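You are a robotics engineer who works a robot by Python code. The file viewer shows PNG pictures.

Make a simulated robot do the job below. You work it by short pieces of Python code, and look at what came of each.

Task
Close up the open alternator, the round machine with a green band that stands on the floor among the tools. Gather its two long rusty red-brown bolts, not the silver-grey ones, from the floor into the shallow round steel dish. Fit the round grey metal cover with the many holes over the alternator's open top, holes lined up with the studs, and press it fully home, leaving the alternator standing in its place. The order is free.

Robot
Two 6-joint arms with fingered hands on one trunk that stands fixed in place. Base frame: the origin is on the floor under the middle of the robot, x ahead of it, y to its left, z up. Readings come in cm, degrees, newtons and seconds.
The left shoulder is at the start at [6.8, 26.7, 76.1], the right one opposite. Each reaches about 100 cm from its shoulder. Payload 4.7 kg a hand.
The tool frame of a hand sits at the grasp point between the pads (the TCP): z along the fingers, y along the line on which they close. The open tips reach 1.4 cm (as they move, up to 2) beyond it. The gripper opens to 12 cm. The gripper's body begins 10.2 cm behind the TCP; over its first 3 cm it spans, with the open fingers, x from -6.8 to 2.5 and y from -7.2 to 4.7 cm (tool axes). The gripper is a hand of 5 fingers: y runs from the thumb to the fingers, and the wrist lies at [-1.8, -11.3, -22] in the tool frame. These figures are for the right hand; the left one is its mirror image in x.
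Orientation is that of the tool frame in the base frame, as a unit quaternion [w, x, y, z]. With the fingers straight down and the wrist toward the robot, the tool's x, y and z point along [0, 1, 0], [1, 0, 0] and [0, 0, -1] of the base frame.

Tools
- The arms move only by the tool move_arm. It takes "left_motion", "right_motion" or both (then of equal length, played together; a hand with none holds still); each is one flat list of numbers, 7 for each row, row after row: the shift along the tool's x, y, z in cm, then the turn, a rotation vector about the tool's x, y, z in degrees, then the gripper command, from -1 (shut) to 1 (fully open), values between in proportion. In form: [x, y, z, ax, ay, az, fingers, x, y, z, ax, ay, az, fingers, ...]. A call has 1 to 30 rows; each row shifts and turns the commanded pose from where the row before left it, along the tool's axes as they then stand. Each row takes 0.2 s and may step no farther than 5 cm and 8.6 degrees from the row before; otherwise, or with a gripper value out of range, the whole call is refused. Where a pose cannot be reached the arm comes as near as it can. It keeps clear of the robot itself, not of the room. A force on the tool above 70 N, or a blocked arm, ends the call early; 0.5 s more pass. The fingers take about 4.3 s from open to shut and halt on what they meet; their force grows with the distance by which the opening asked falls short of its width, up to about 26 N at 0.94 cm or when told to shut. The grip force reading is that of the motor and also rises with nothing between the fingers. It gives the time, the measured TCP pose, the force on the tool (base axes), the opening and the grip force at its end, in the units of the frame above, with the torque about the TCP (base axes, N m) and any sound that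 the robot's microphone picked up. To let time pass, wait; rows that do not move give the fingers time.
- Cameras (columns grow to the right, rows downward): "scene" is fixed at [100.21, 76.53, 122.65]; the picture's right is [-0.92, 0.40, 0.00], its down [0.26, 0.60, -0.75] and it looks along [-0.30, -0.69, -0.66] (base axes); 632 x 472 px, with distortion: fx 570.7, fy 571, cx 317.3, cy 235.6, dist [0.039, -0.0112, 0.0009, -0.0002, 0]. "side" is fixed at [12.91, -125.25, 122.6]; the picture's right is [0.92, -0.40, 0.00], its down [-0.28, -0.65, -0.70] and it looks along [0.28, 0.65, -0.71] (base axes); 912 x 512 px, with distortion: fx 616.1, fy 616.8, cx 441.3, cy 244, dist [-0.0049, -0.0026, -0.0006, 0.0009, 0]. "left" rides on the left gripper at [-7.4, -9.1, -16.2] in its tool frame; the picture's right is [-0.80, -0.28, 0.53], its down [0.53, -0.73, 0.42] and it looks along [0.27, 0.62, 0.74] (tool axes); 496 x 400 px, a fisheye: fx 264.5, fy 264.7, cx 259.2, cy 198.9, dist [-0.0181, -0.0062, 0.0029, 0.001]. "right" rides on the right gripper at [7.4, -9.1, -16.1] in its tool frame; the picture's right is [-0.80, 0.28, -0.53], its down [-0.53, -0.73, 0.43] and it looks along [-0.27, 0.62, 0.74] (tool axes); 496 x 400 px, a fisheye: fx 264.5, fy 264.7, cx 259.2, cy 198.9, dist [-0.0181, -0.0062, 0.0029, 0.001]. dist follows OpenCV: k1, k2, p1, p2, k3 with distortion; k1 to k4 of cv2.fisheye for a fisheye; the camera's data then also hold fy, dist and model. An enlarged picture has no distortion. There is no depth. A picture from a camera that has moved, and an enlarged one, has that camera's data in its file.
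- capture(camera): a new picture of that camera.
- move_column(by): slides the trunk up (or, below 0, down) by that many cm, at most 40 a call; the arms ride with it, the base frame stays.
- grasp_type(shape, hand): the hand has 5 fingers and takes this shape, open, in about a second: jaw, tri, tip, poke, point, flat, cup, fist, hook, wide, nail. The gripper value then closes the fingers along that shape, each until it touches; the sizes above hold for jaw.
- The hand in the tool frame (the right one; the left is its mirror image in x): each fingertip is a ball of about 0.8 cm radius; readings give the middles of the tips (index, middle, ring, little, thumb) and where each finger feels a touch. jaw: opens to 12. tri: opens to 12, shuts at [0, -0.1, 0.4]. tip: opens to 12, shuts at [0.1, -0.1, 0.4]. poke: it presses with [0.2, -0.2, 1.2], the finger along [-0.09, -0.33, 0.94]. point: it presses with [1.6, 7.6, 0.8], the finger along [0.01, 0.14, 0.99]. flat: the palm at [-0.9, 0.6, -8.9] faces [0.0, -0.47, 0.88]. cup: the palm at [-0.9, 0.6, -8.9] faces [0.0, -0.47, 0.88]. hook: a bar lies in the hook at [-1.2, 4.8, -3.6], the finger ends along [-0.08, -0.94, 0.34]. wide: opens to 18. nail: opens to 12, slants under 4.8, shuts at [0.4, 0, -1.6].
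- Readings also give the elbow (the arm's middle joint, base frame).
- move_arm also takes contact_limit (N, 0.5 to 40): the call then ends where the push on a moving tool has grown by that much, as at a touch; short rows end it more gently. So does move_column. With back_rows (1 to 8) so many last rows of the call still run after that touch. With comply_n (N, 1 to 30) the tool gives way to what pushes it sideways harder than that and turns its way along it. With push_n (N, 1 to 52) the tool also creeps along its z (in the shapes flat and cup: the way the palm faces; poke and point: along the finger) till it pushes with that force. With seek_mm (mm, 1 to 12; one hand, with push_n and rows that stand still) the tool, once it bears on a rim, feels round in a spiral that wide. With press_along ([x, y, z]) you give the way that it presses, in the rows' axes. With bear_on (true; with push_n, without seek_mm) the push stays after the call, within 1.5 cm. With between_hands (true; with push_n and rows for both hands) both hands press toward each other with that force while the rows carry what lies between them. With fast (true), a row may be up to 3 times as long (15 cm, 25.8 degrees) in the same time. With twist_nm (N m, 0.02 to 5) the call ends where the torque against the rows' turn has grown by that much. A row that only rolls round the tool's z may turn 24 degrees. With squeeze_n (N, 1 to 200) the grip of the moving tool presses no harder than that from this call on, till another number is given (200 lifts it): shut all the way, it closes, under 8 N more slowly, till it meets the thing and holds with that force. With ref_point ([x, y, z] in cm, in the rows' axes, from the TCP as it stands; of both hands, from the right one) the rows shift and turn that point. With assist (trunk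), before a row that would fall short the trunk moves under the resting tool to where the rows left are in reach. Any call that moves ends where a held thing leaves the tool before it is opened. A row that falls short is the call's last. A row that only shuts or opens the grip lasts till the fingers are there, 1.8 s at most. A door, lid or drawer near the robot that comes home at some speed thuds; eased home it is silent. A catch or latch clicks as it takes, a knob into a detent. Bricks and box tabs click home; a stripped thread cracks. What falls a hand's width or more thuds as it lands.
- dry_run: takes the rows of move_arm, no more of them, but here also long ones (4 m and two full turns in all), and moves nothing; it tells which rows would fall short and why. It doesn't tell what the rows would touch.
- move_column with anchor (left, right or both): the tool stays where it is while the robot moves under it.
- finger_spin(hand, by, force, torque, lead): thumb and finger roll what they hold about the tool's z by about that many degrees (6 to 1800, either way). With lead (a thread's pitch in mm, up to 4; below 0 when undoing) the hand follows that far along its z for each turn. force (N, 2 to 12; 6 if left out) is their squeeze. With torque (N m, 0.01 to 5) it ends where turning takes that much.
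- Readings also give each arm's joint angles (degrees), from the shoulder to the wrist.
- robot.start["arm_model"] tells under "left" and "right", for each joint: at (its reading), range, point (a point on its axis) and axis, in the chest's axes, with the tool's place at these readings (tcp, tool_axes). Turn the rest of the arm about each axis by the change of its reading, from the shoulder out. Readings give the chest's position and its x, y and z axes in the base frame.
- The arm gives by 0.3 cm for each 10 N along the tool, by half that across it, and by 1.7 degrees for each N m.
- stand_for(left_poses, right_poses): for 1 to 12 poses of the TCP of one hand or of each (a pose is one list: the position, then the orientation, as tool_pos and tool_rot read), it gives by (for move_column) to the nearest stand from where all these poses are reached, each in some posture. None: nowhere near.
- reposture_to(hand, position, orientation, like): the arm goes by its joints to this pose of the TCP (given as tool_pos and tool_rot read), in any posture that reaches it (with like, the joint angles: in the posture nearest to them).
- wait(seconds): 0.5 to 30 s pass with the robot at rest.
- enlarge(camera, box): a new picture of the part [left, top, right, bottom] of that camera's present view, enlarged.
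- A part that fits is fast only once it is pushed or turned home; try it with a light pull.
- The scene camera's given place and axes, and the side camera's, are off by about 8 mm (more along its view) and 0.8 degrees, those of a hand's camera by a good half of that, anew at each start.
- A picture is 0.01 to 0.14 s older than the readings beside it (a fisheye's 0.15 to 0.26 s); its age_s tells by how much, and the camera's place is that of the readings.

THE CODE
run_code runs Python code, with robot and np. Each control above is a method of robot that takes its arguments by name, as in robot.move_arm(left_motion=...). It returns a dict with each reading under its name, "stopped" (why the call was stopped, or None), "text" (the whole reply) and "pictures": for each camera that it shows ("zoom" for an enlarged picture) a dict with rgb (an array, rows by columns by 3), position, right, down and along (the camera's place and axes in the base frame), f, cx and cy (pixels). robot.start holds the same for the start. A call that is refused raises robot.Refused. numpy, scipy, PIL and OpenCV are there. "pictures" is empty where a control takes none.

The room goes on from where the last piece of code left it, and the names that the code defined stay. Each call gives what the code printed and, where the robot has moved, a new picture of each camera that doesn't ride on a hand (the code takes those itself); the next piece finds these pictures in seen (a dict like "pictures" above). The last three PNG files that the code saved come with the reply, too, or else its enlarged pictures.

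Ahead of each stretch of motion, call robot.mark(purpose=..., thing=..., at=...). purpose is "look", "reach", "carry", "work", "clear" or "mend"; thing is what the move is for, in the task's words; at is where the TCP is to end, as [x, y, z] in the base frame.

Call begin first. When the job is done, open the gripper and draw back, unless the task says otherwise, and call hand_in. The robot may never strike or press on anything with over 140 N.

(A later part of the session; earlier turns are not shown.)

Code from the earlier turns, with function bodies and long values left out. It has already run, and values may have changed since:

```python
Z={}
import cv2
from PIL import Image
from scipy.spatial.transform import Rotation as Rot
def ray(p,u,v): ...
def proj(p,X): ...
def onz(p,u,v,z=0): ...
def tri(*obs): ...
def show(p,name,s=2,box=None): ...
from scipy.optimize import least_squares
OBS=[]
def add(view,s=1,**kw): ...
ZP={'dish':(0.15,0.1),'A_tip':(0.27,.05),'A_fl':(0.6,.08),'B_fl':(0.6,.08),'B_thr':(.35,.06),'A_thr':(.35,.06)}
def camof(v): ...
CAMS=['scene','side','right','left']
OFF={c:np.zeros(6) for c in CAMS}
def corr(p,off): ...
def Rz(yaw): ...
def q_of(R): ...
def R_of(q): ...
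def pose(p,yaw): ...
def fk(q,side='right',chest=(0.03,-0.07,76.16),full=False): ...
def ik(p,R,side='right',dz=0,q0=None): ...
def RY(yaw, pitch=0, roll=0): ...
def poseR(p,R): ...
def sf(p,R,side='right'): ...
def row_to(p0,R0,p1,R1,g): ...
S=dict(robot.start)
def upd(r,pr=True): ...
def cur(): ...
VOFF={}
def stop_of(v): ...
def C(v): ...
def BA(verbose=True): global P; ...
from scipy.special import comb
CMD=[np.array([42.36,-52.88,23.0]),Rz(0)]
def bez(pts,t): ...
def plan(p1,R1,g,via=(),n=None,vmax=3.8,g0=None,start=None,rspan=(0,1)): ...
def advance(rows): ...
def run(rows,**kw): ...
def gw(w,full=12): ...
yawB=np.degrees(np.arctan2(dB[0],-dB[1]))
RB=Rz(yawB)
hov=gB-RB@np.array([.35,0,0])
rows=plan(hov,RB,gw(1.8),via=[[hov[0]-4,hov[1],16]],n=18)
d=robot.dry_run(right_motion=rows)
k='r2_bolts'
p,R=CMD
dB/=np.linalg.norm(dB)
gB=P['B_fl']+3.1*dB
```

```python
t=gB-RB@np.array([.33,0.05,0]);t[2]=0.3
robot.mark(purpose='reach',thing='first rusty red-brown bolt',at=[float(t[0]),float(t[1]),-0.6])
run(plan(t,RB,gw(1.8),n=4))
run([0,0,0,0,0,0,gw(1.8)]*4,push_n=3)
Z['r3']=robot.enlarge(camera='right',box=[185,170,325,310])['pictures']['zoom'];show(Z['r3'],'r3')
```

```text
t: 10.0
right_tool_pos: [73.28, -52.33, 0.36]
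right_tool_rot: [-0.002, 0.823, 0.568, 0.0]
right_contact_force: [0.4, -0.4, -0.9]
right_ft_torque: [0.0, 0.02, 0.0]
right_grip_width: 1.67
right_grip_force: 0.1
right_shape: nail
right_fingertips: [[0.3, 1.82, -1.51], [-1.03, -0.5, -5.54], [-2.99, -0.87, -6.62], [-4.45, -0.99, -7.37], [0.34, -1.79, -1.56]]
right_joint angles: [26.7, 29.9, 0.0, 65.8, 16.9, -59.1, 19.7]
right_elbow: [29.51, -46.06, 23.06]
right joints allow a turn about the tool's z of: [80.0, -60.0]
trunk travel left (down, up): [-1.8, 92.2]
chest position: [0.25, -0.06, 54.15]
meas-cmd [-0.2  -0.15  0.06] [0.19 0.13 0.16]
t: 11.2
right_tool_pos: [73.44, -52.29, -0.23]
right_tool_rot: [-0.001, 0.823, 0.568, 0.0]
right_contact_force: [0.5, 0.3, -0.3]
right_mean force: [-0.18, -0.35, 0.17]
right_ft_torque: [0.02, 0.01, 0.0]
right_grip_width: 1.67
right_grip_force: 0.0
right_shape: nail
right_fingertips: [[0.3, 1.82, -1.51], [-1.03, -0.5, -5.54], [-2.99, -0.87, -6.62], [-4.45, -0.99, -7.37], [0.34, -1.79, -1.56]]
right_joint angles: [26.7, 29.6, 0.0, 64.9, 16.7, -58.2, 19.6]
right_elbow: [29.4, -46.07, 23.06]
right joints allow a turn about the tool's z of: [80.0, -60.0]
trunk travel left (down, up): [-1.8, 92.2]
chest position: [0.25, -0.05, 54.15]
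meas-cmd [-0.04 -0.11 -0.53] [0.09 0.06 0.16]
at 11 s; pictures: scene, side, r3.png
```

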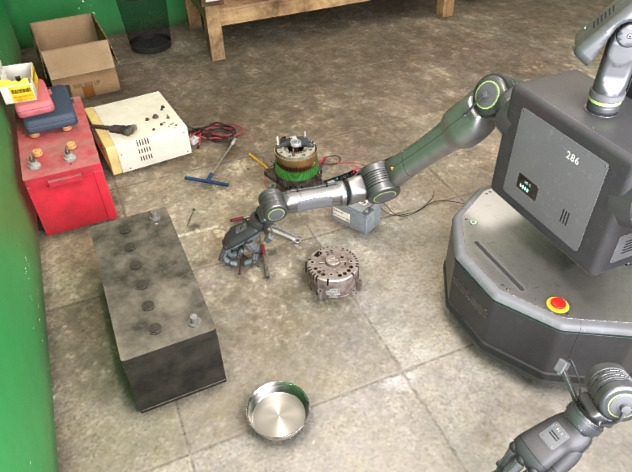

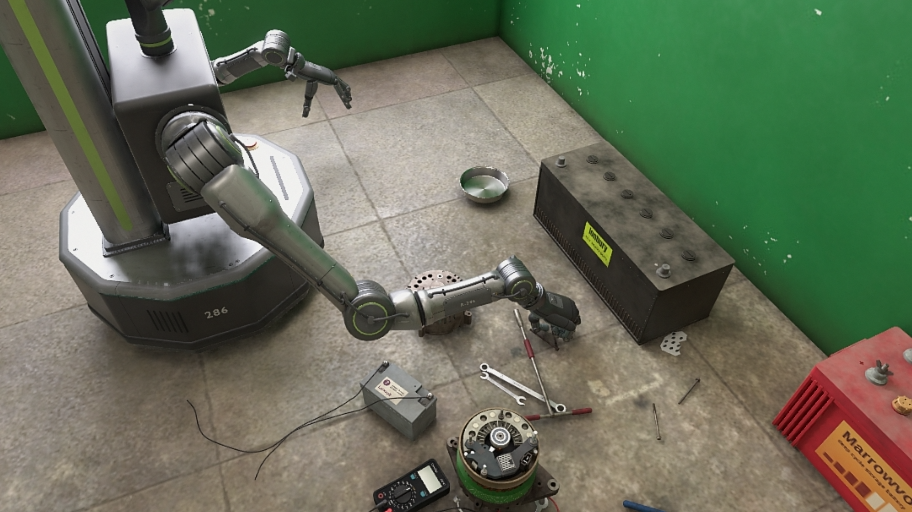

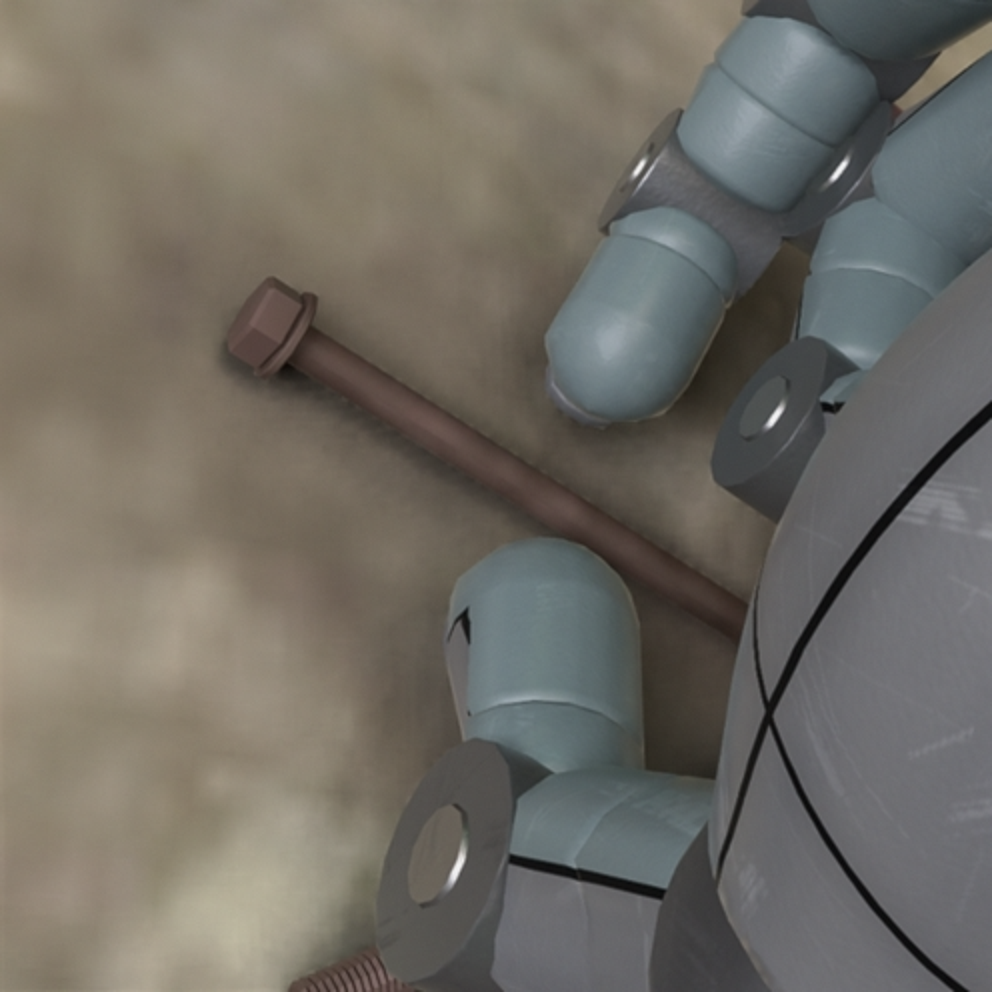

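```python
r=run([0,0,0,0,0,0,gw(1.8)]*5,push_n=3)
if r['right_tool_pos'][2]<-0.6 or r['right_contact_force'][2]>1.5 or 'touch' in r['text']:
    r=run([0,0,0,0,0,0,-1]*3,push_n=3,squeeze_n=5)
Z['r3']=robot.enlarge(camera='right',box=[185,170,325,310])['pictures']['zoom'];show(Z['r3'],'r3')
```

```text
t: 12.4
right_tool_pos: [73.4, -52.29, -0.6]
right_tool_rot: [0.0, 0.823, 0.568, 0.001]
right_contact_force: [0.8, -1.1, 2.3]
right_mean force: [0.17, -0.14, 0.03]
right_ft_torque: [0.01, 0.0, -0.04]
right_grip_width: 1.71
right_grip_force: 0.0
right_shape: nail
right_fingertips: [[0.3, 1.82, -1.51], [-1.03, -0.5, -5.54], [-2.99, -0.87, -6.62], [-4.45, -0.99, -7.37], [0.34, -1.79, -1.56]]
right_touch: [[0.81, 1.14, -0.75], -, -, -, -]
right_joint angles: [26.8, 29.4, 0.0, 64.0, 16.6, -57.3, 19.4]
right_elbow: [29.91, -45.69, 23.03]
right joints allow a turn about the tool's z of: [80.0, -60.0]
trunk travel left (down, up): [-1.8, 92.2]
chest position: [0.24, -0.05, 54.15]
meas-cmd [-0.08 -0.11 -0.9 ] [ 0.06 -0.09  0.16]
t: 14.6
right_tool_pos: [73.37, -52.26, -0.62]
right_tool_rot: [-0.001, 0.823, 0.568, 0.0]
right_contact_force: [0.7, 0.0, 3.5]
right_mean force: [-0.05, -0.43, 2.87]
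right_ft_torque: [0.0, -0.01, -0.01]
right_grip_width: 0.09
right_grip_force: 5.3
right_shape: nail
right_fingertips: [[0.43, 0.82, -1.5], [-1.02, -0.36, -6.71], [-2.86, -0.8, -7.46], [-4.3, -0.83, -8.21], [0.31, -0.91, -1.68]]
right_touch: [[0.54, 0.34, -1.11], -, -, -, [0.39, -0.16, -1.21]]
right_joint angles: [26.7, 29.3, 0.0, 64.0, 16.6, -57.3, 19.4]
right_elbow: [29.76, -45.92, 22.96]
right joints allow a turn about the tool's z of: [80.0, -60.0]
trunk travel left (down, up): [-1.8, 92.2]
chest position: [0.23, -0.04, 54.15]
meas-cmd [-0.11 -0.08 -0.92] [0.09 0.06 0.16]
at 15 s; pictures: scene, side, r3.png
```

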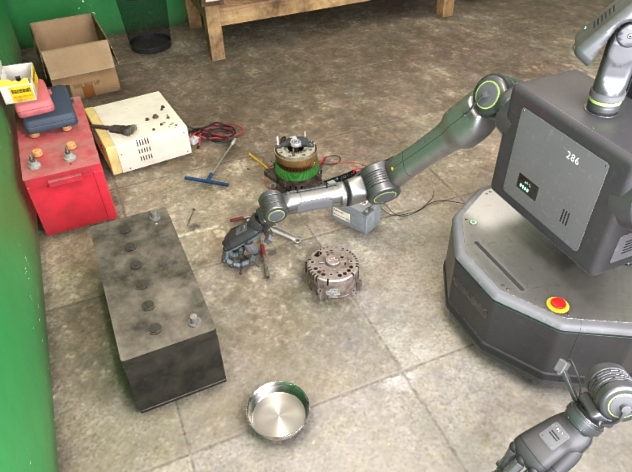

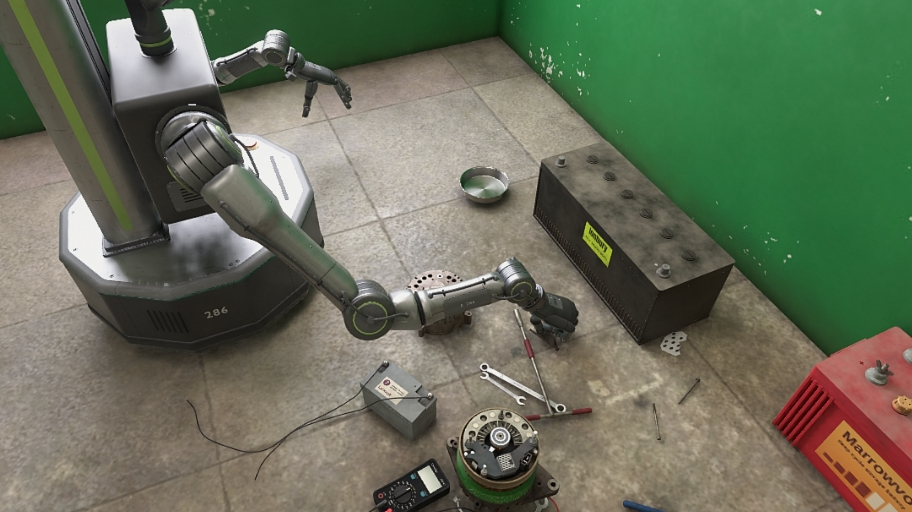

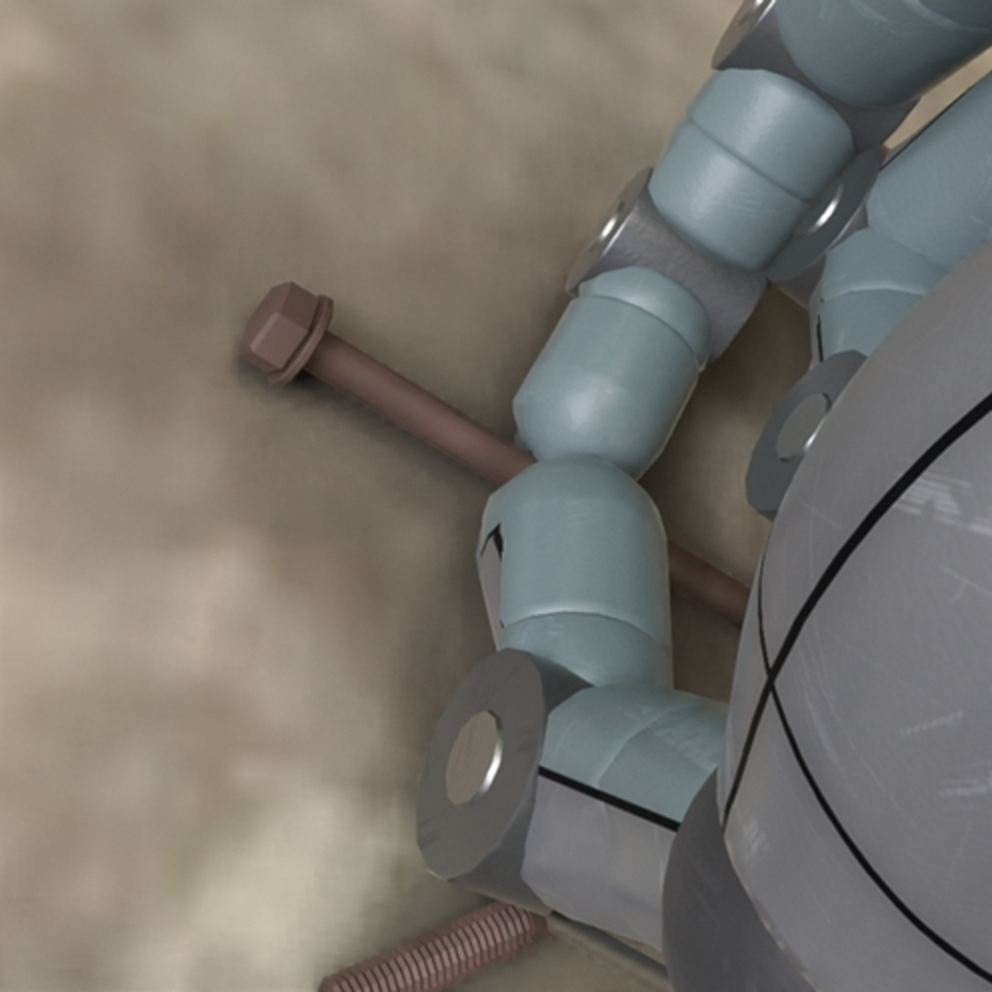

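```python
CMD[0][2]=-0.65
robot.mark(purpose='carry',thing='first rusty red-brown bolt to the steel dish',at=[80.6,2.3,1.0])
r=run([0,0,-0.8,0,0,0,-1]*5)
Z['r3']=robot.enlarge(camera='right',box=[185,170,325,310])['pictures']['zoom'];show(Z['r3'],'r3')
# dish geometry
for z in (3.5,4,4.5,5):
    out=[]
    for v,pts in (('scene_dish',[(115,245),(494,222),(305,67),(300,399)]),('side_dish',[(282,212),(622,220),(450,109),(455,328)])):
        Q=np.array([onz(C(v),u,w,z) for u,w in pts])[:,:2]
        s=np.linalg.lstsq(np.c_[2*Q,np.ones(4)],(Q**2).sum(1),rcond=None)[0];out.append((s[:2],np.sqrt(s[2]+s[:2]@s[:2]).round(2)))
    print(z,out)
print([np.linalg.norm(onz(C('scene_dish'),u,w,1.16)-P['dish']) for u,w in [(151,275),(467,260),(310,131)]])
```

```text
t: 16.1
right_tool_pos: [73.37, -52.27, 3.12]
right_tool_rot: [-0.001, 0.824, 0.566, -0.001]
right_contact_force: [-0.3, -1.0, 0.8]
right_ft_torque: [-0.01, 0.03, 0.01]
right_grip_width: 0.0
right_grip_force: 4.8
right_shape: nail
right_fingertips: [[0.43, 0.82, -1.5], [-0.95, -0.39, -6.76], [-3.0, -0.63, -7.6], [-4.4, -0.74, -8.31], [0.31, -0.91, -1.68]]
right_touch: [[0.17, -0.02, -1.0], -, -, -, [0.33, -0.2, -1.01]]
right_joint angles: [26.7, 31.2, 0.0, 70.0, 17.6, -63.3, 20.7]
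right_elbow: [29.67, -46.89, 23.32]
right joints allow a turn about the tool's z of: [90.0, -70.0]
trunk travel left (down, up): [-1.8, 92.2]
chest position: [0.24, -0.05, 54.15]
meas-cmd [-0.11 -0.09 -0.23] [ 0.03  0.16 -0.1 ]
3.5 [(array([80.66,  1.63]), np.float64(7.51)), (array([81.15,  2.69]), np.float64(7.54))]
4 [(array([80.74,  1.95]), np.float64(7.48)), (array([80.86,  2.15]), np.float64(7.51))]
4.5 [(array([80.82,  2.26]), np.float64(7.45)), (array([80.58,  1.62]), np.float64(7.48))]
5 [(array([80.91,  2.57]), np.float64(7.41)), (array([80.29,  1.08]), np.float64(7.45))]
[np.float64(6.319055354095185), np.float64(6.350220388182712), np.float64(6.366323259640845)]
at 16 s; pictures: scene, side, r3.png
```

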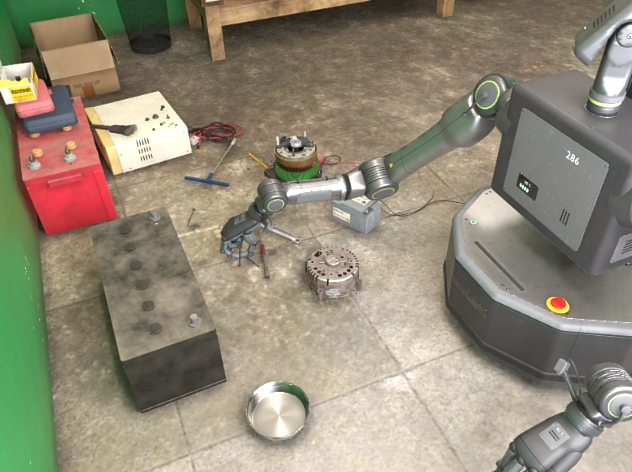

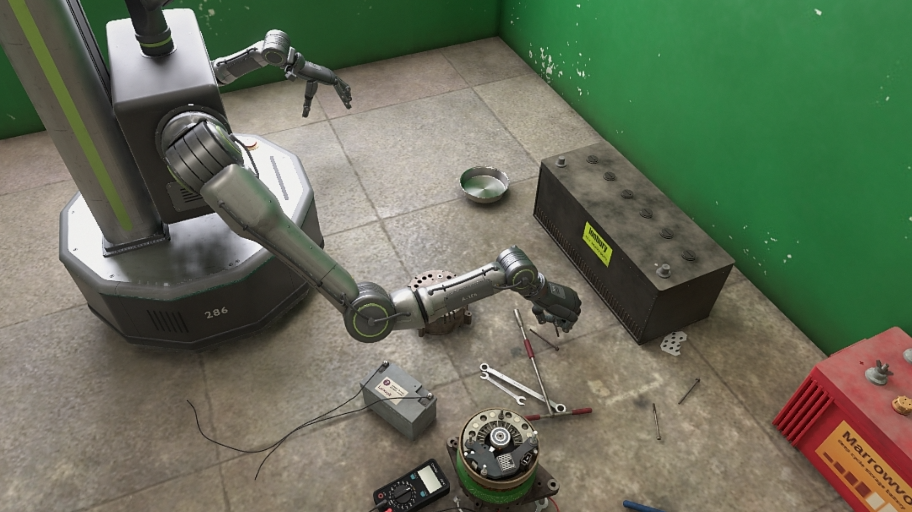

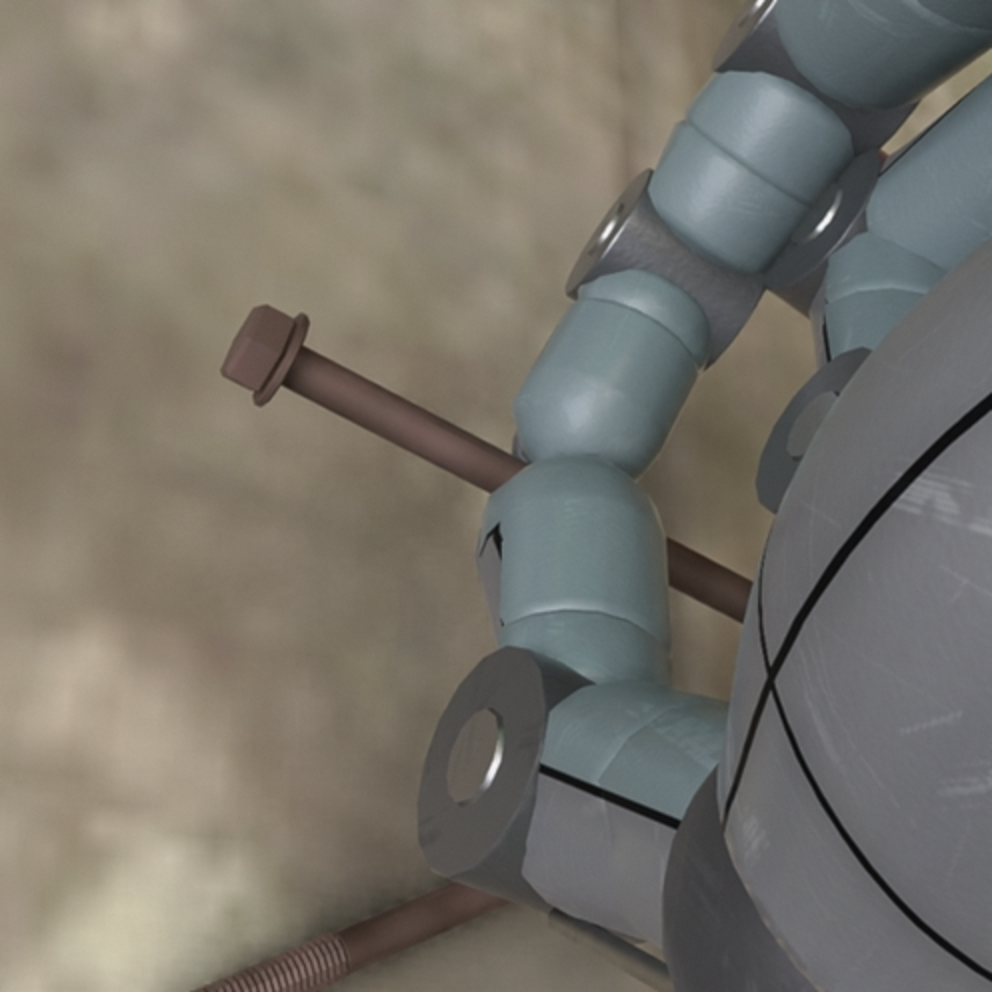

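```python
RD=Rz(18);t=P['dish']+RD@np.array([0.35,1.0,0]);t[2]=2.0
rows=plan(t,RD,-1,via=[[73,-52,14],[70,-20,12],[77,0,12],[t[0],t[1]+1,14],[t[0],t[1],9]],n=28)
print(plan.way[-12:])
d=robot.dry_run(right_motion=rows);print(d['text'])
```

```text
[[ 75.92 -11.7   12.13]
 [ 76.72  -8.46  12.06]
 [ 77.61  -5.41  11.89]
 [ 78.59  -2.59  11.54]
 [ 79.66  -0.11  10.88]
 [ 80.69   1.75   9.55]
 [ 81.32   2.53   7.57]
 [ 81.54   2.67   5.68]
 [ 81.6    2.66   4.12]
 [ 81.61   2.64   2.97]
 [ 81.61   2.64   2.25]
 [ 81.61   2.64   2.  ]]
every row is in reach
right fingertips at the last pose, as now bent (base frame): [[82.2, 3.1, 3.3], [81.5, 1.4, 8.6], [81.9, -0.5, 9.4], [82.3, -1.9, 10.1], [80.6, 2.5, 3.5]]
at 16 s; pictures: scene, side
```

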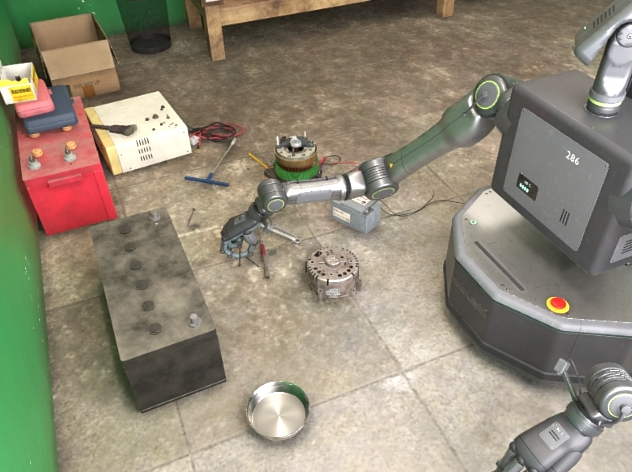

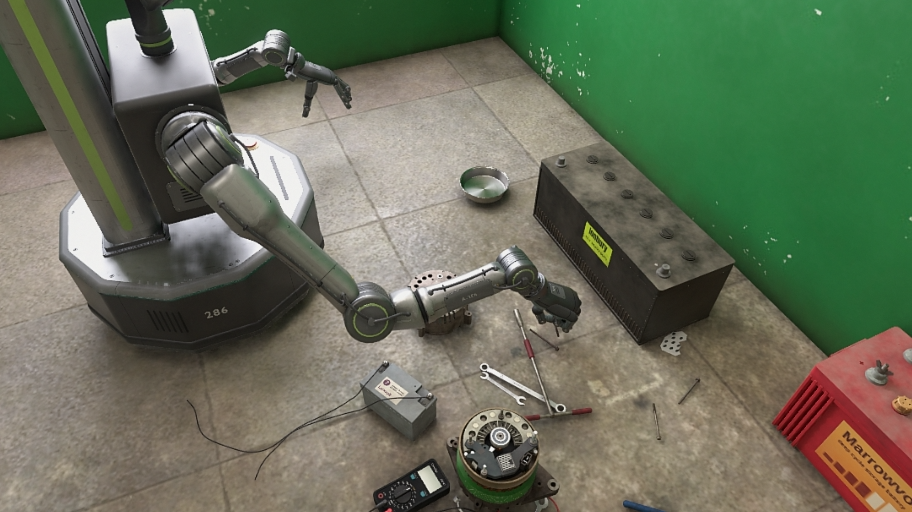

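```python
robot.mark(purpose='carry',thing='first rusty red-brown bolt to the steel dish',at=[float(t[0]),float(t[1]),0.9])
r=run(rows)
if r['stopped'] is None:
    r=run([0,0,0.4,0,0,0,-1]*3,contact_limit=3)
Z['r4']=robot.capture(camera='right')['pictures']['right'];show(Z['r4'],'r4')
show(robot.enlarge(camera='scene',box=[225,355,335,450])['pictures']['zoom'],'sd',1.3)
```

```text
t: 22.0
right_tool_pos: [81.53, 2.64, 1.79]
right_tool_rot: [-0.001, 0.589, 0.808, 0.0]
right_contact_force: [0.9, -0.5, -0.1]
right_ft_torque: [-0.01, -0.01, -0.02]
right_grip_width: 0.0
right_grip_force: 5.3
right_shape: nail
right_fingertips: [[0.49, 0.69, -1.48], [-0.95, -0.39, -6.76], [-3.0, -0.63, -7.6], [-4.4, -0.74, -8.31], [0.31, -0.91, -1.68]]
right_touch: [[0.17, 0.1, -0.91], -, -, -, [0.18, -0.11, -1.04]]
right_joint angles: [52.8, -9.4, 0.0, 36.1, -1.9, -48.6, 3.9]
right_elbow: [41.2, -14.5, 29.88]
right joints allow a turn about the tool's z of: [30.0, -20.0]
trunk travel left (down, up): [-1.8, 92.2]
chest position: [0.24, 0.16, 54.15]
meas-cmd [-0.08  0.   -0.21] [ 0.07  0.09 -0.18]
t: 23.0
right_tool_pos: [81.69, 2.45, 0.75]
right_tool_rot: [-0.001, 0.587, 0.809, 0.0]
right_contact_force: [-1.4, 0.7, 2.7]
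right_ft_torque: [0.03, 0.03, -0.01]
right_grip_width: 0.0
right_grip_force: 5.2
right_shape: nail
right_fingertips: [[0.49, 0.69, -1.48], [-0.95, -0.39, -6.76], [-3.0, -0.63, -7.6], [-4.4, -0.74, -8.31], [0.31, -0.91, -1.68]]
right_touch: [[0.21, 0.12, -1.04], -, -, -, [0.22, -0.21, -0.99]]
right_joint angles: [53.7, -9.2, 0.0, 32.5, -1.6, -45.8, 4.1]
right_elbow: [41.61, -14.09, 30.11]
right joints allow a turn about the tool's z of: [30.0, -20.0]
trunk travel left (down, up): [-1.8, 92.2]
chest position: [0.23, 0.16, 54.16]
meas-cmd [ 0.08 -0.19 -0.05] [0.07 0.09 0.07]
at 23 s; pictures: scene, side, r4.png, sd.png
```

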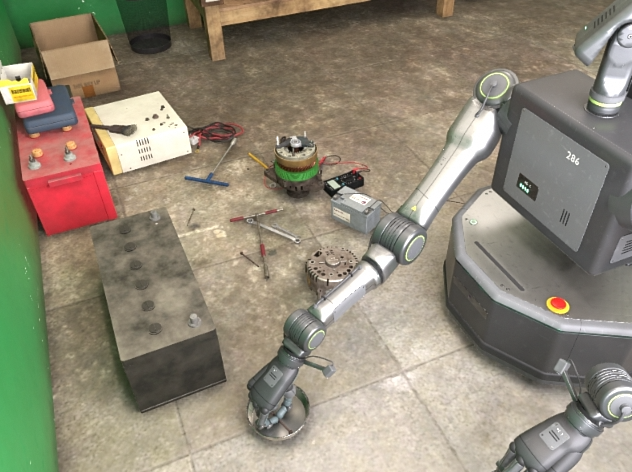

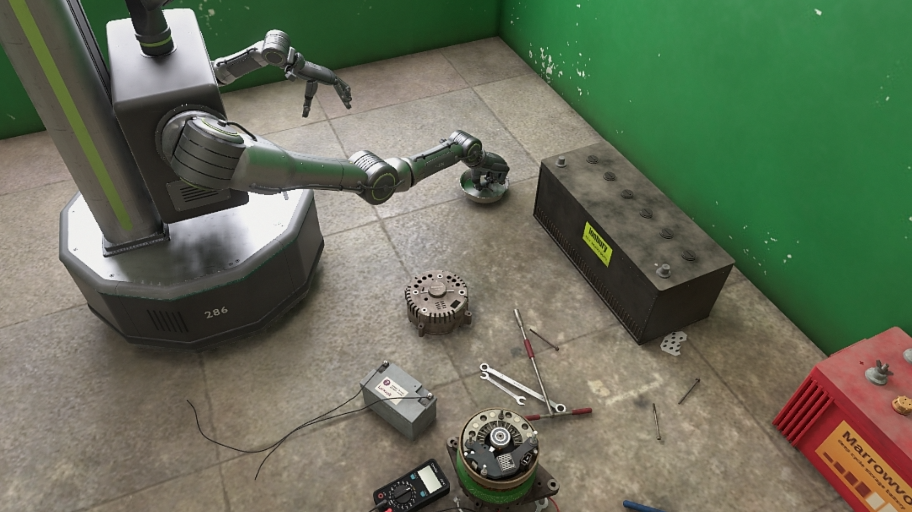

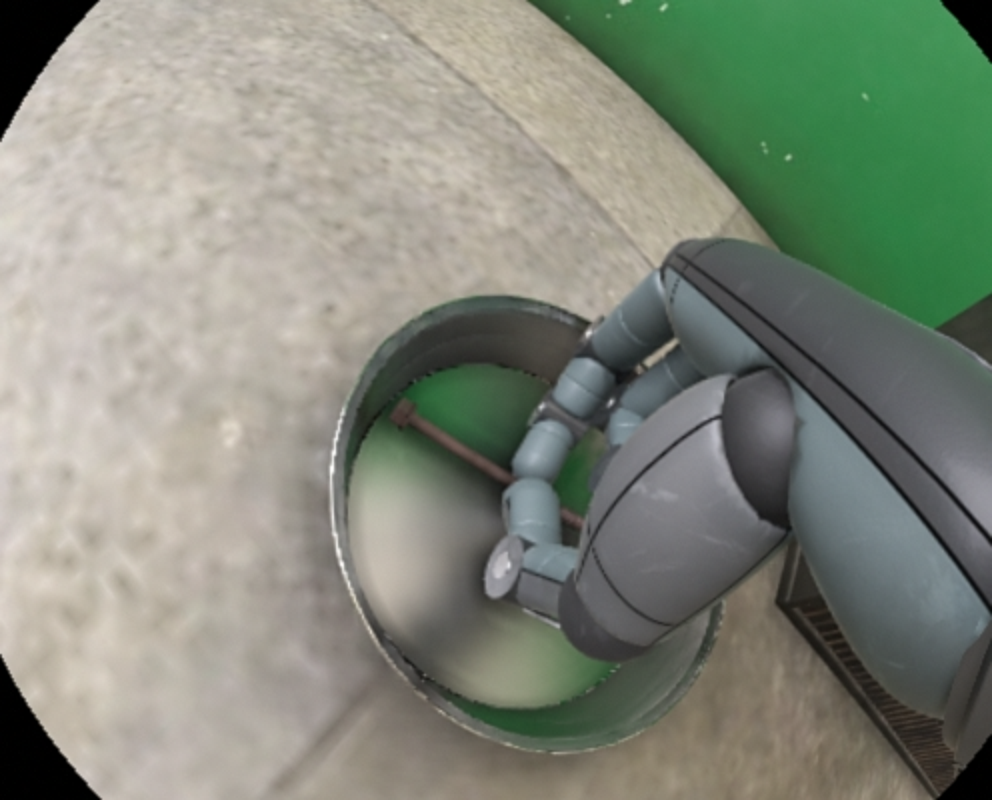

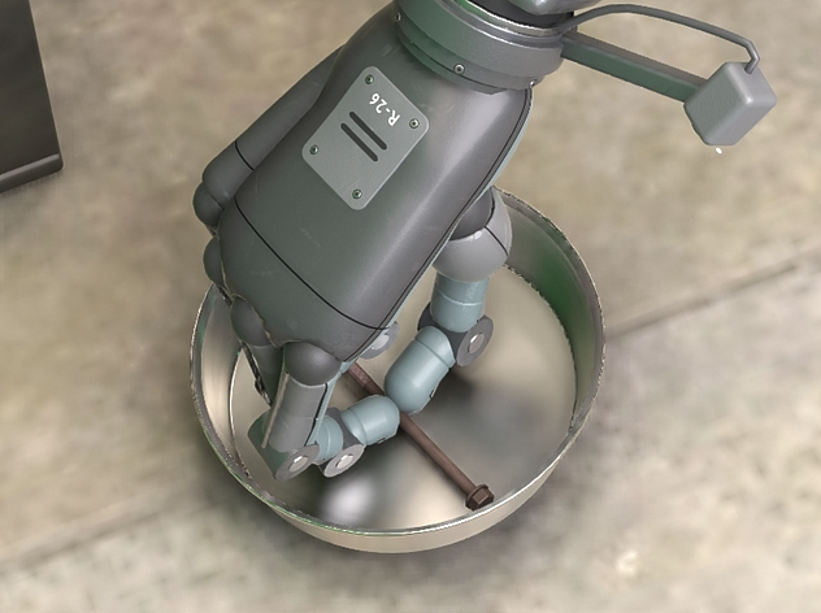

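```python
Z['side_b2']=robot.enlarge(camera='side',box=[490,290,590,370])['pictures']['zoom']
def overlay(k,pts,name,s=1,col=(0,255,0)):
    im=cv2.resize(np.ascontiguousarray(Z[k]['rgb']),None,fx=s,fy=s,interpolation=cv2.INTER_CUBIC)
    for u,v in proj(C(k),np.array(pts)):
        cv2.circle(im,(int(round(((u+.5)*s-.5)*16)),int(round(((v+.5)*s-.5)*16))),24,col,-1,cv2.LINE_AA,4)
    Image.fromarray(im).save(name+'.png')
overlay('side_b2',[P[n] for n in P if n[0]=='A'],'o')
dA=P['A_tip']-P['A_fl'];dA/=np.linalg.norm(dA);gA=P['A_fl']+3.1*dA
yawA=np.degrees(np.arctan2(-dA[0],dA[1]));RA=Rz(yawA);print(gA,yawA)
hov=gA-RA@np.array([.35,0,0]);hov[2]=2.0
rows=plan(hov,RA,gw(1.8),via=[[t[0],t[1],10],[t[0],t[1]+1,15],[76,-2,12],[69,-35,11],[hov[0],hov[1],13]],n=28,g0=gw(1.4))
print(plan.way[:10]);print(robot.dry_run(right_motion=rows+[0,0,2.6,0,0,0,gw(1.8)])['text'])
```

```text
[ 70.35 -54.39   0.44] 21.661973450579097
[[81.61  2.64  1.06]
 [81.61  2.64  1.83]
 [81.61  2.65  3.06]
 [81.57  2.65  4.72]
 [81.41  2.52  6.76]
 [80.95  1.84  8.99]
 [80.02 -0.01 10.67]
 [78.97 -2.66 11.5 ]
 [77.93 -5.67 11.88]
 [76.95 -8.92 12.03]]
every row is in reach
right fingertips at the last pose, as now bent (base frame): [[70.9, -54.2, 0.7], [70.4, -56.0, 6.0], [71.0, -57.9, 6.8], [71.4, -59.2, 7.5], [69.5, -54.9, 0.9]]
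at 23 s; pictures: scene, side, o.png
```

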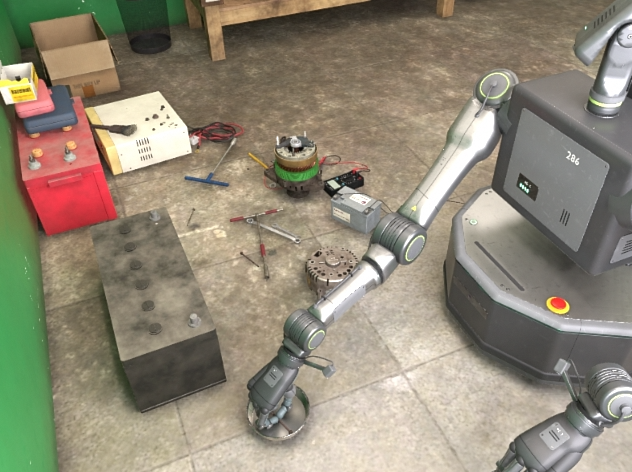

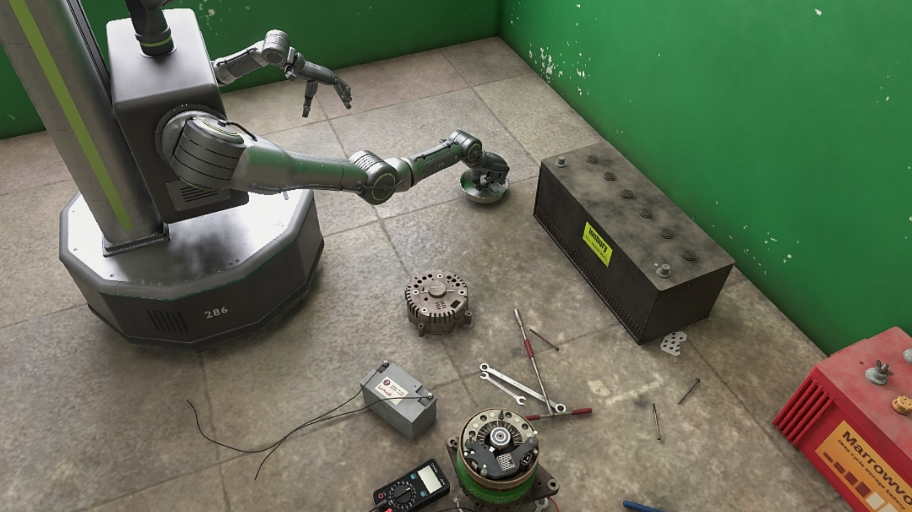

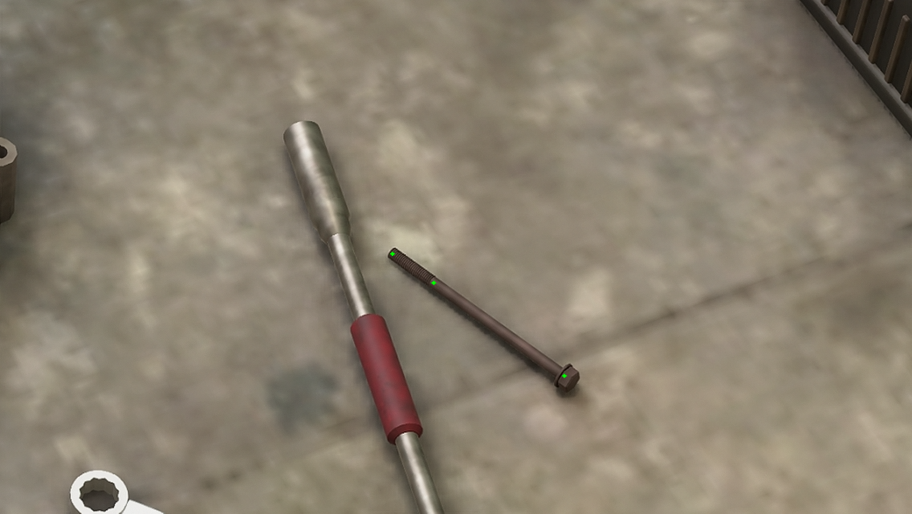

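```python
print([RA.T@(onz(C('side_b2'),u,v,0.8)-gA) for u,v in [(368,322),(405,432),(337,230)]])
robot.mark(purpose='clear',thing='first rusty red-brown bolt in the steel dish',at=[float(v) for v in CMD[0]])
r=run([0,0,0,0,0,0,gw(1.7)])
hov[2]=1.2
rows=plan(hov,RA,gw(1.7),via=[[t[0],t[1],10],[t[0],t[1]+1,15],[76,-2,12],[69,-35,11],[hov[0],hov[1],13]],n=28)
robot.mark(purpose='reach',thing='second rusty red-brown bolt',at=[float(hov[0]),float(hov[1]),-0.6])
r=run(rows)
Z['r5']=robot.capture(camera='right')['pictures']['right'];show(Z['r5'],'r5')
Z['r5_bolts']=robot.enlarge(camera='right',box=[170,170,320,320])['pictures']['zoom'];overlay('r5_bolts',[P[n] for n in P if n[0]=='A'],'o',2)
```

```text
[array([ 3.52, -3.46, -0.36]), array([-0.6 , -6.3 , -0.36]), array([ 7.13, -0.98, -0.36])]
t: 24.8
right_tool_pos: [81.81, 2.5, 0.75]
right_tool_rot: [0.0, 0.588, 0.809, 0.001]
right_contact_force: [0.4, 0.0, 3.1]
right_mean force: [-0.66, -0.39, 2.52]
right_ft_torque: [0.02, -0.06, -0.01]
right_grip_width: 2.1
right_grip_force: 0.1
right_shape: nail
right_fingertips: [[0.34, 2.04, -1.48], [-0.91, -0.51, -5.56], [-3.06, -0.92, -6.6], [-4.31, -0.99, -7.42], [0.24, -1.69, -1.66]]
right_touch: [[0.67, 1.49, -0.62], -, -, -, -]
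right_joint angles: [53.5, -9.3, 0.0, 32.8, -1.7, -45.8, 4.1]
right_elbow: [41.49, -14.29, 30.26]
right joints allow a turn about the tool's z of: [30.0, -20.0]
trunk travel left (down, up): [-1.8, 92.2]
chest position: [0.22, 0.16, 54.15]
meas-cmd [ 0.2  -0.14 -0.05] [ 0.09 -0.07 -0.02]
t: 30.8
right_tool_pos: [70.45, -54.91, 1.13]
right_tool_rot: [-0.002, 0.561, 0.828, 0.001]
right_contact_force: [-0.3, 0.4, 0.7]
right_ft_torque: [-0.01, 0.02, 0.0]
right_grip_width: 1.78
right_grip_force: 0.0
right_shape: nail
right_fingertips: [[0.23, 1.74, -1.43], [-0.91, -0.51, -5.56], [-3.06, -0.92, -6.6], [-4.31, -0.99, -7.42], [0.24, -1.69, -1.66]]
right_joint angles: [27.6, 38.7, 0.0, 55.2, 59.7, -59.2, -41.7]
right_elbow: [29.3, -51.56, 26.74]
right joints allow a turn about the tool's z of: [140.0, -30.0]
trunk travel left (down, up): [-1.8, 92.2]
chest position: [0.18, 0.06, 54.21]
meas-cmd [-0.03 -0.2  -0.07] [0.22 0.13 0.1 ]
at 31 s; pictures: scene, side, r5.png, o.png
```

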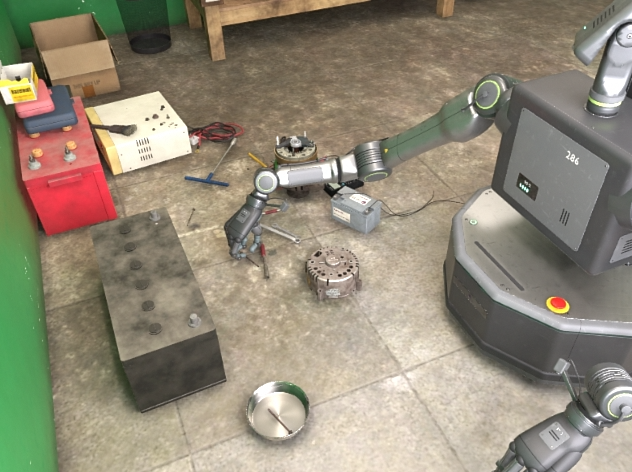

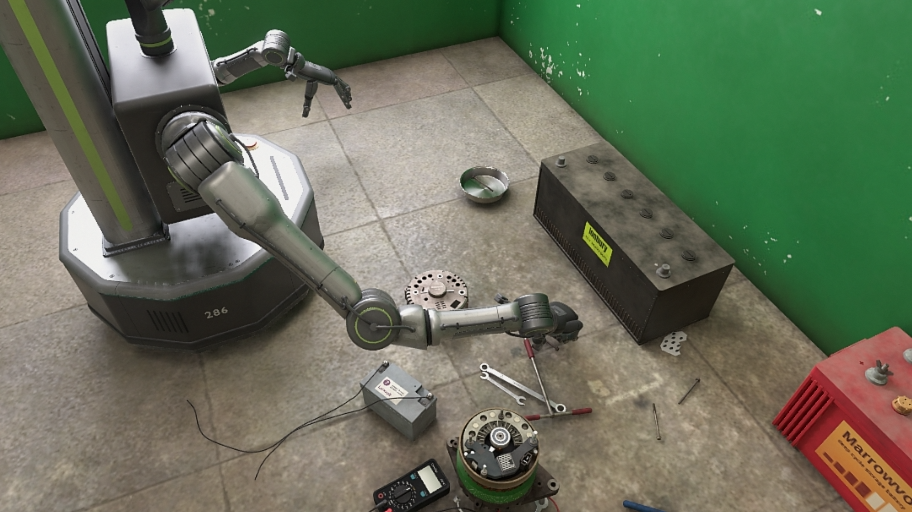

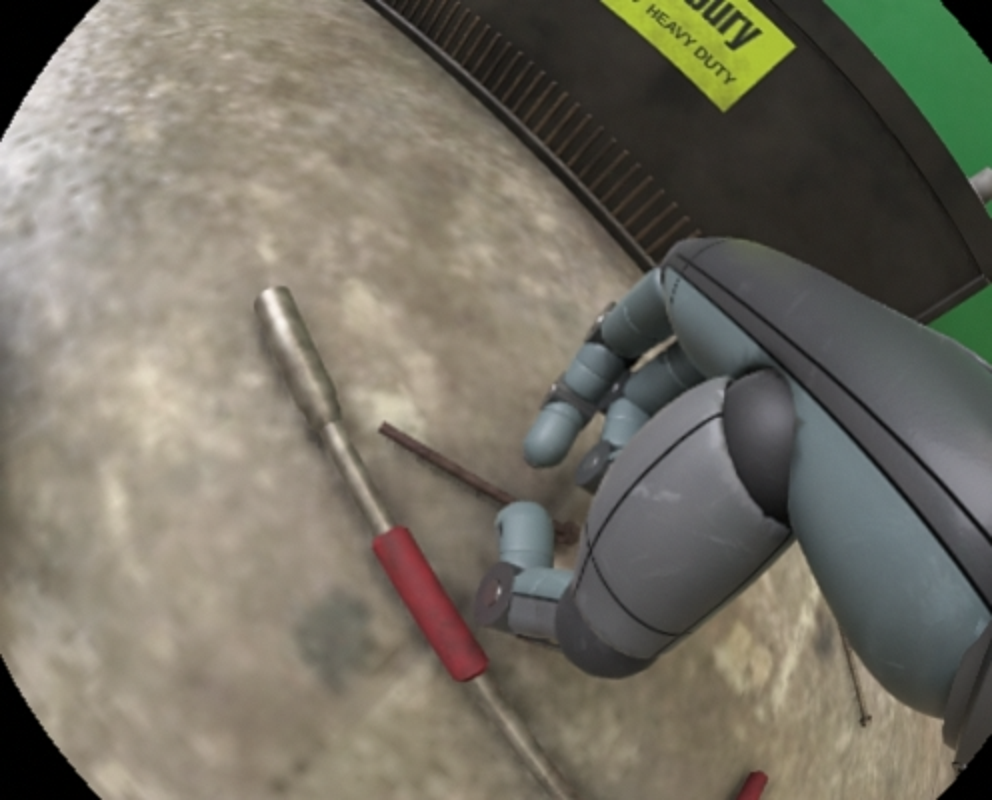

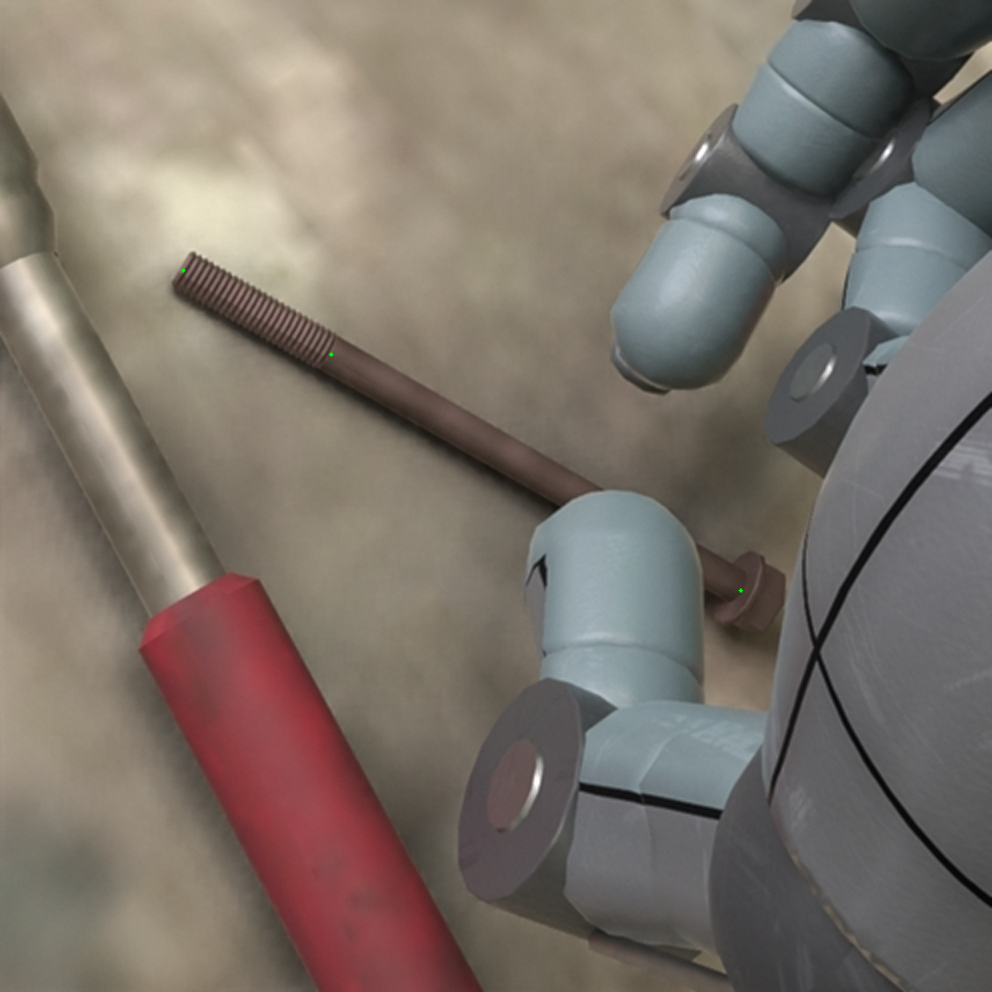

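```python
add('r5_bolts',2,A_tip=(183,270),A_thr=(329,351),A_fl=(740,589))
o,d=ray(C('r5_bolts'),258,392);p,R=CMD
ot=R.T@(o-p);dt=R.T@d;print('knuckle',ot+dt*(1.15-ot[0])/dt[0])
robot.mark(purpose='reach',thing='second rusty red-brown bolt',at=[float(hov[0]),float(hov[1]),-0.6])
t2=CMD[0]+RA@np.array([0,0.1,0]);t2[2]=-0.25
r=run(plan(t2,RA,gw(1.7),n=3),contact_limit=4)
if r['stopped'] is None:
    r=run([0,0,0,0,0,0,gw(1.7)]*5,push_n=3)
    if r['right_tool_pos'][2]<-0.4:
        r=run([0,0,0,0,0,0,-1]*3,push_n=3,squeeze_n=5)
Z['r6']=robot.enlarge(camera='right',box=[170,170,320,320])['pictures']['zoom'];show(Z['r6'],'r6')
```

```text
knuckle [ 1.15 -4.88 -3.06]
t: 31.9
right_tool_pos: [70.58, -54.81, -0.42]
right_tool_rot: [-0.002, 0.562, 0.827, 0.001]
right_contact_force: [-0.2, -0.1, 0.5]
right_ft_torque: [0.0, 0.03, 0.0]
right_grip_width: 1.78
right_grip_force: 0.0
right_shape: nail
right_fingertips: [[0.23, 1.74, -1.43], [-0.91, -0.51, -5.56], [-3.06, -0.92, -6.6], [-4.31, -0.99, -7.42], [0.24, -1.69, -1.66]]
right_joint angles: [28.3, 37.8, 0.0, 51.9, 60.0, -57.5, -44.1]
right_elbow: [29.81, -50.89, 26.38]
right joints allow a turn about the tool's z of: [140.0, -30.0]
trunk travel left (down, up): [-1.8, 92.2]
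chest position: [0.19, 0.06, 54.21]
meas-cmd [ 0.01 -0.14 -0.17] [ 0.22  0.13 -0.06]
t: 33.1
right_tool_pos: [70.57, -54.77, -0.68]
right_tool_rot: [-0.002, 0.562, 0.827, 0.0]
right_contact_force: [0.8, -2.2, 3.4]
right_mean force: [0.5, -0.34, 1.41]
right_ft_torque: [0.04, 0.05, -0.01]
right_grip_width: 1.77
right_grip_force: 0.1
right_shape: nail
right_fingertips: [[0.28, 1.72, -1.47], [-0.91, -0.51, -5.56], [-3.06, -0.92, -6.6], [-4.31, -0.99, -7.42], [0.35, -1.83, -1.64]]
right_touch: [[0.84, 1.19, -0.69], -, -, -, [0.55, -5.1, -1.97]]
right_joint angles: [28.4, 37.6, 0.0, 51.3, 60.1, -57.1, -44.5]
right_elbow: [29.61, -50.84, 26.67]
right joints allow a turn about the tool's z of: [130.0, -20.0]
trunk travel left (down, up): [-1.8, 92.2]
chest position: [0.17, 0.07, 54.22]
meas-cmd [-0.   -0.1  -0.43] [ 0.13  0.19 -0.06]
t: 35.3
right_tool_pos: [70.55, -54.74, -0.66]
right_tool_rot: [-0.002, 0.562, 0.827, 0.001]
right_contact_force: [0.9, -0.6, 4.2]
right_mean force: [0.7, 0.11, 3.52]
right_ft_torque: [0.03, -0.05, 0.0]
right_grip_width: 0.04
right_grip_force: 5.0
right_shape: nail
right_fingertips: [[0.53, 0.88, -1.55], [-0.97, -0.38, -6.7], [-2.89, -0.76, -7.45], [-4.28, -0.81, -8.19], [0.29, -0.91, -1.59]]
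right_touch: [[0.45, 0.18, -1.1], -, -, -, [0.14, -0.18, -1.05]]
right_joint angles: [28.3, 37.6, 0.0, 51.4, 60.0, -57.2, -44.4]
right_elbow: [29.83, -50.94, 26.5]
right joints allow a turn about the tool's z of: [130.0, -20.0]
trunk travel left (down, up): [-1.8, 92.2]
chest position: [0.17, 0.07, 54.21]
meas-cmd [-0.02 -0.07 -0.41] [ 0.22  0.13 -0.06]
at 35 s; pictures: scene, side, r6.png
```

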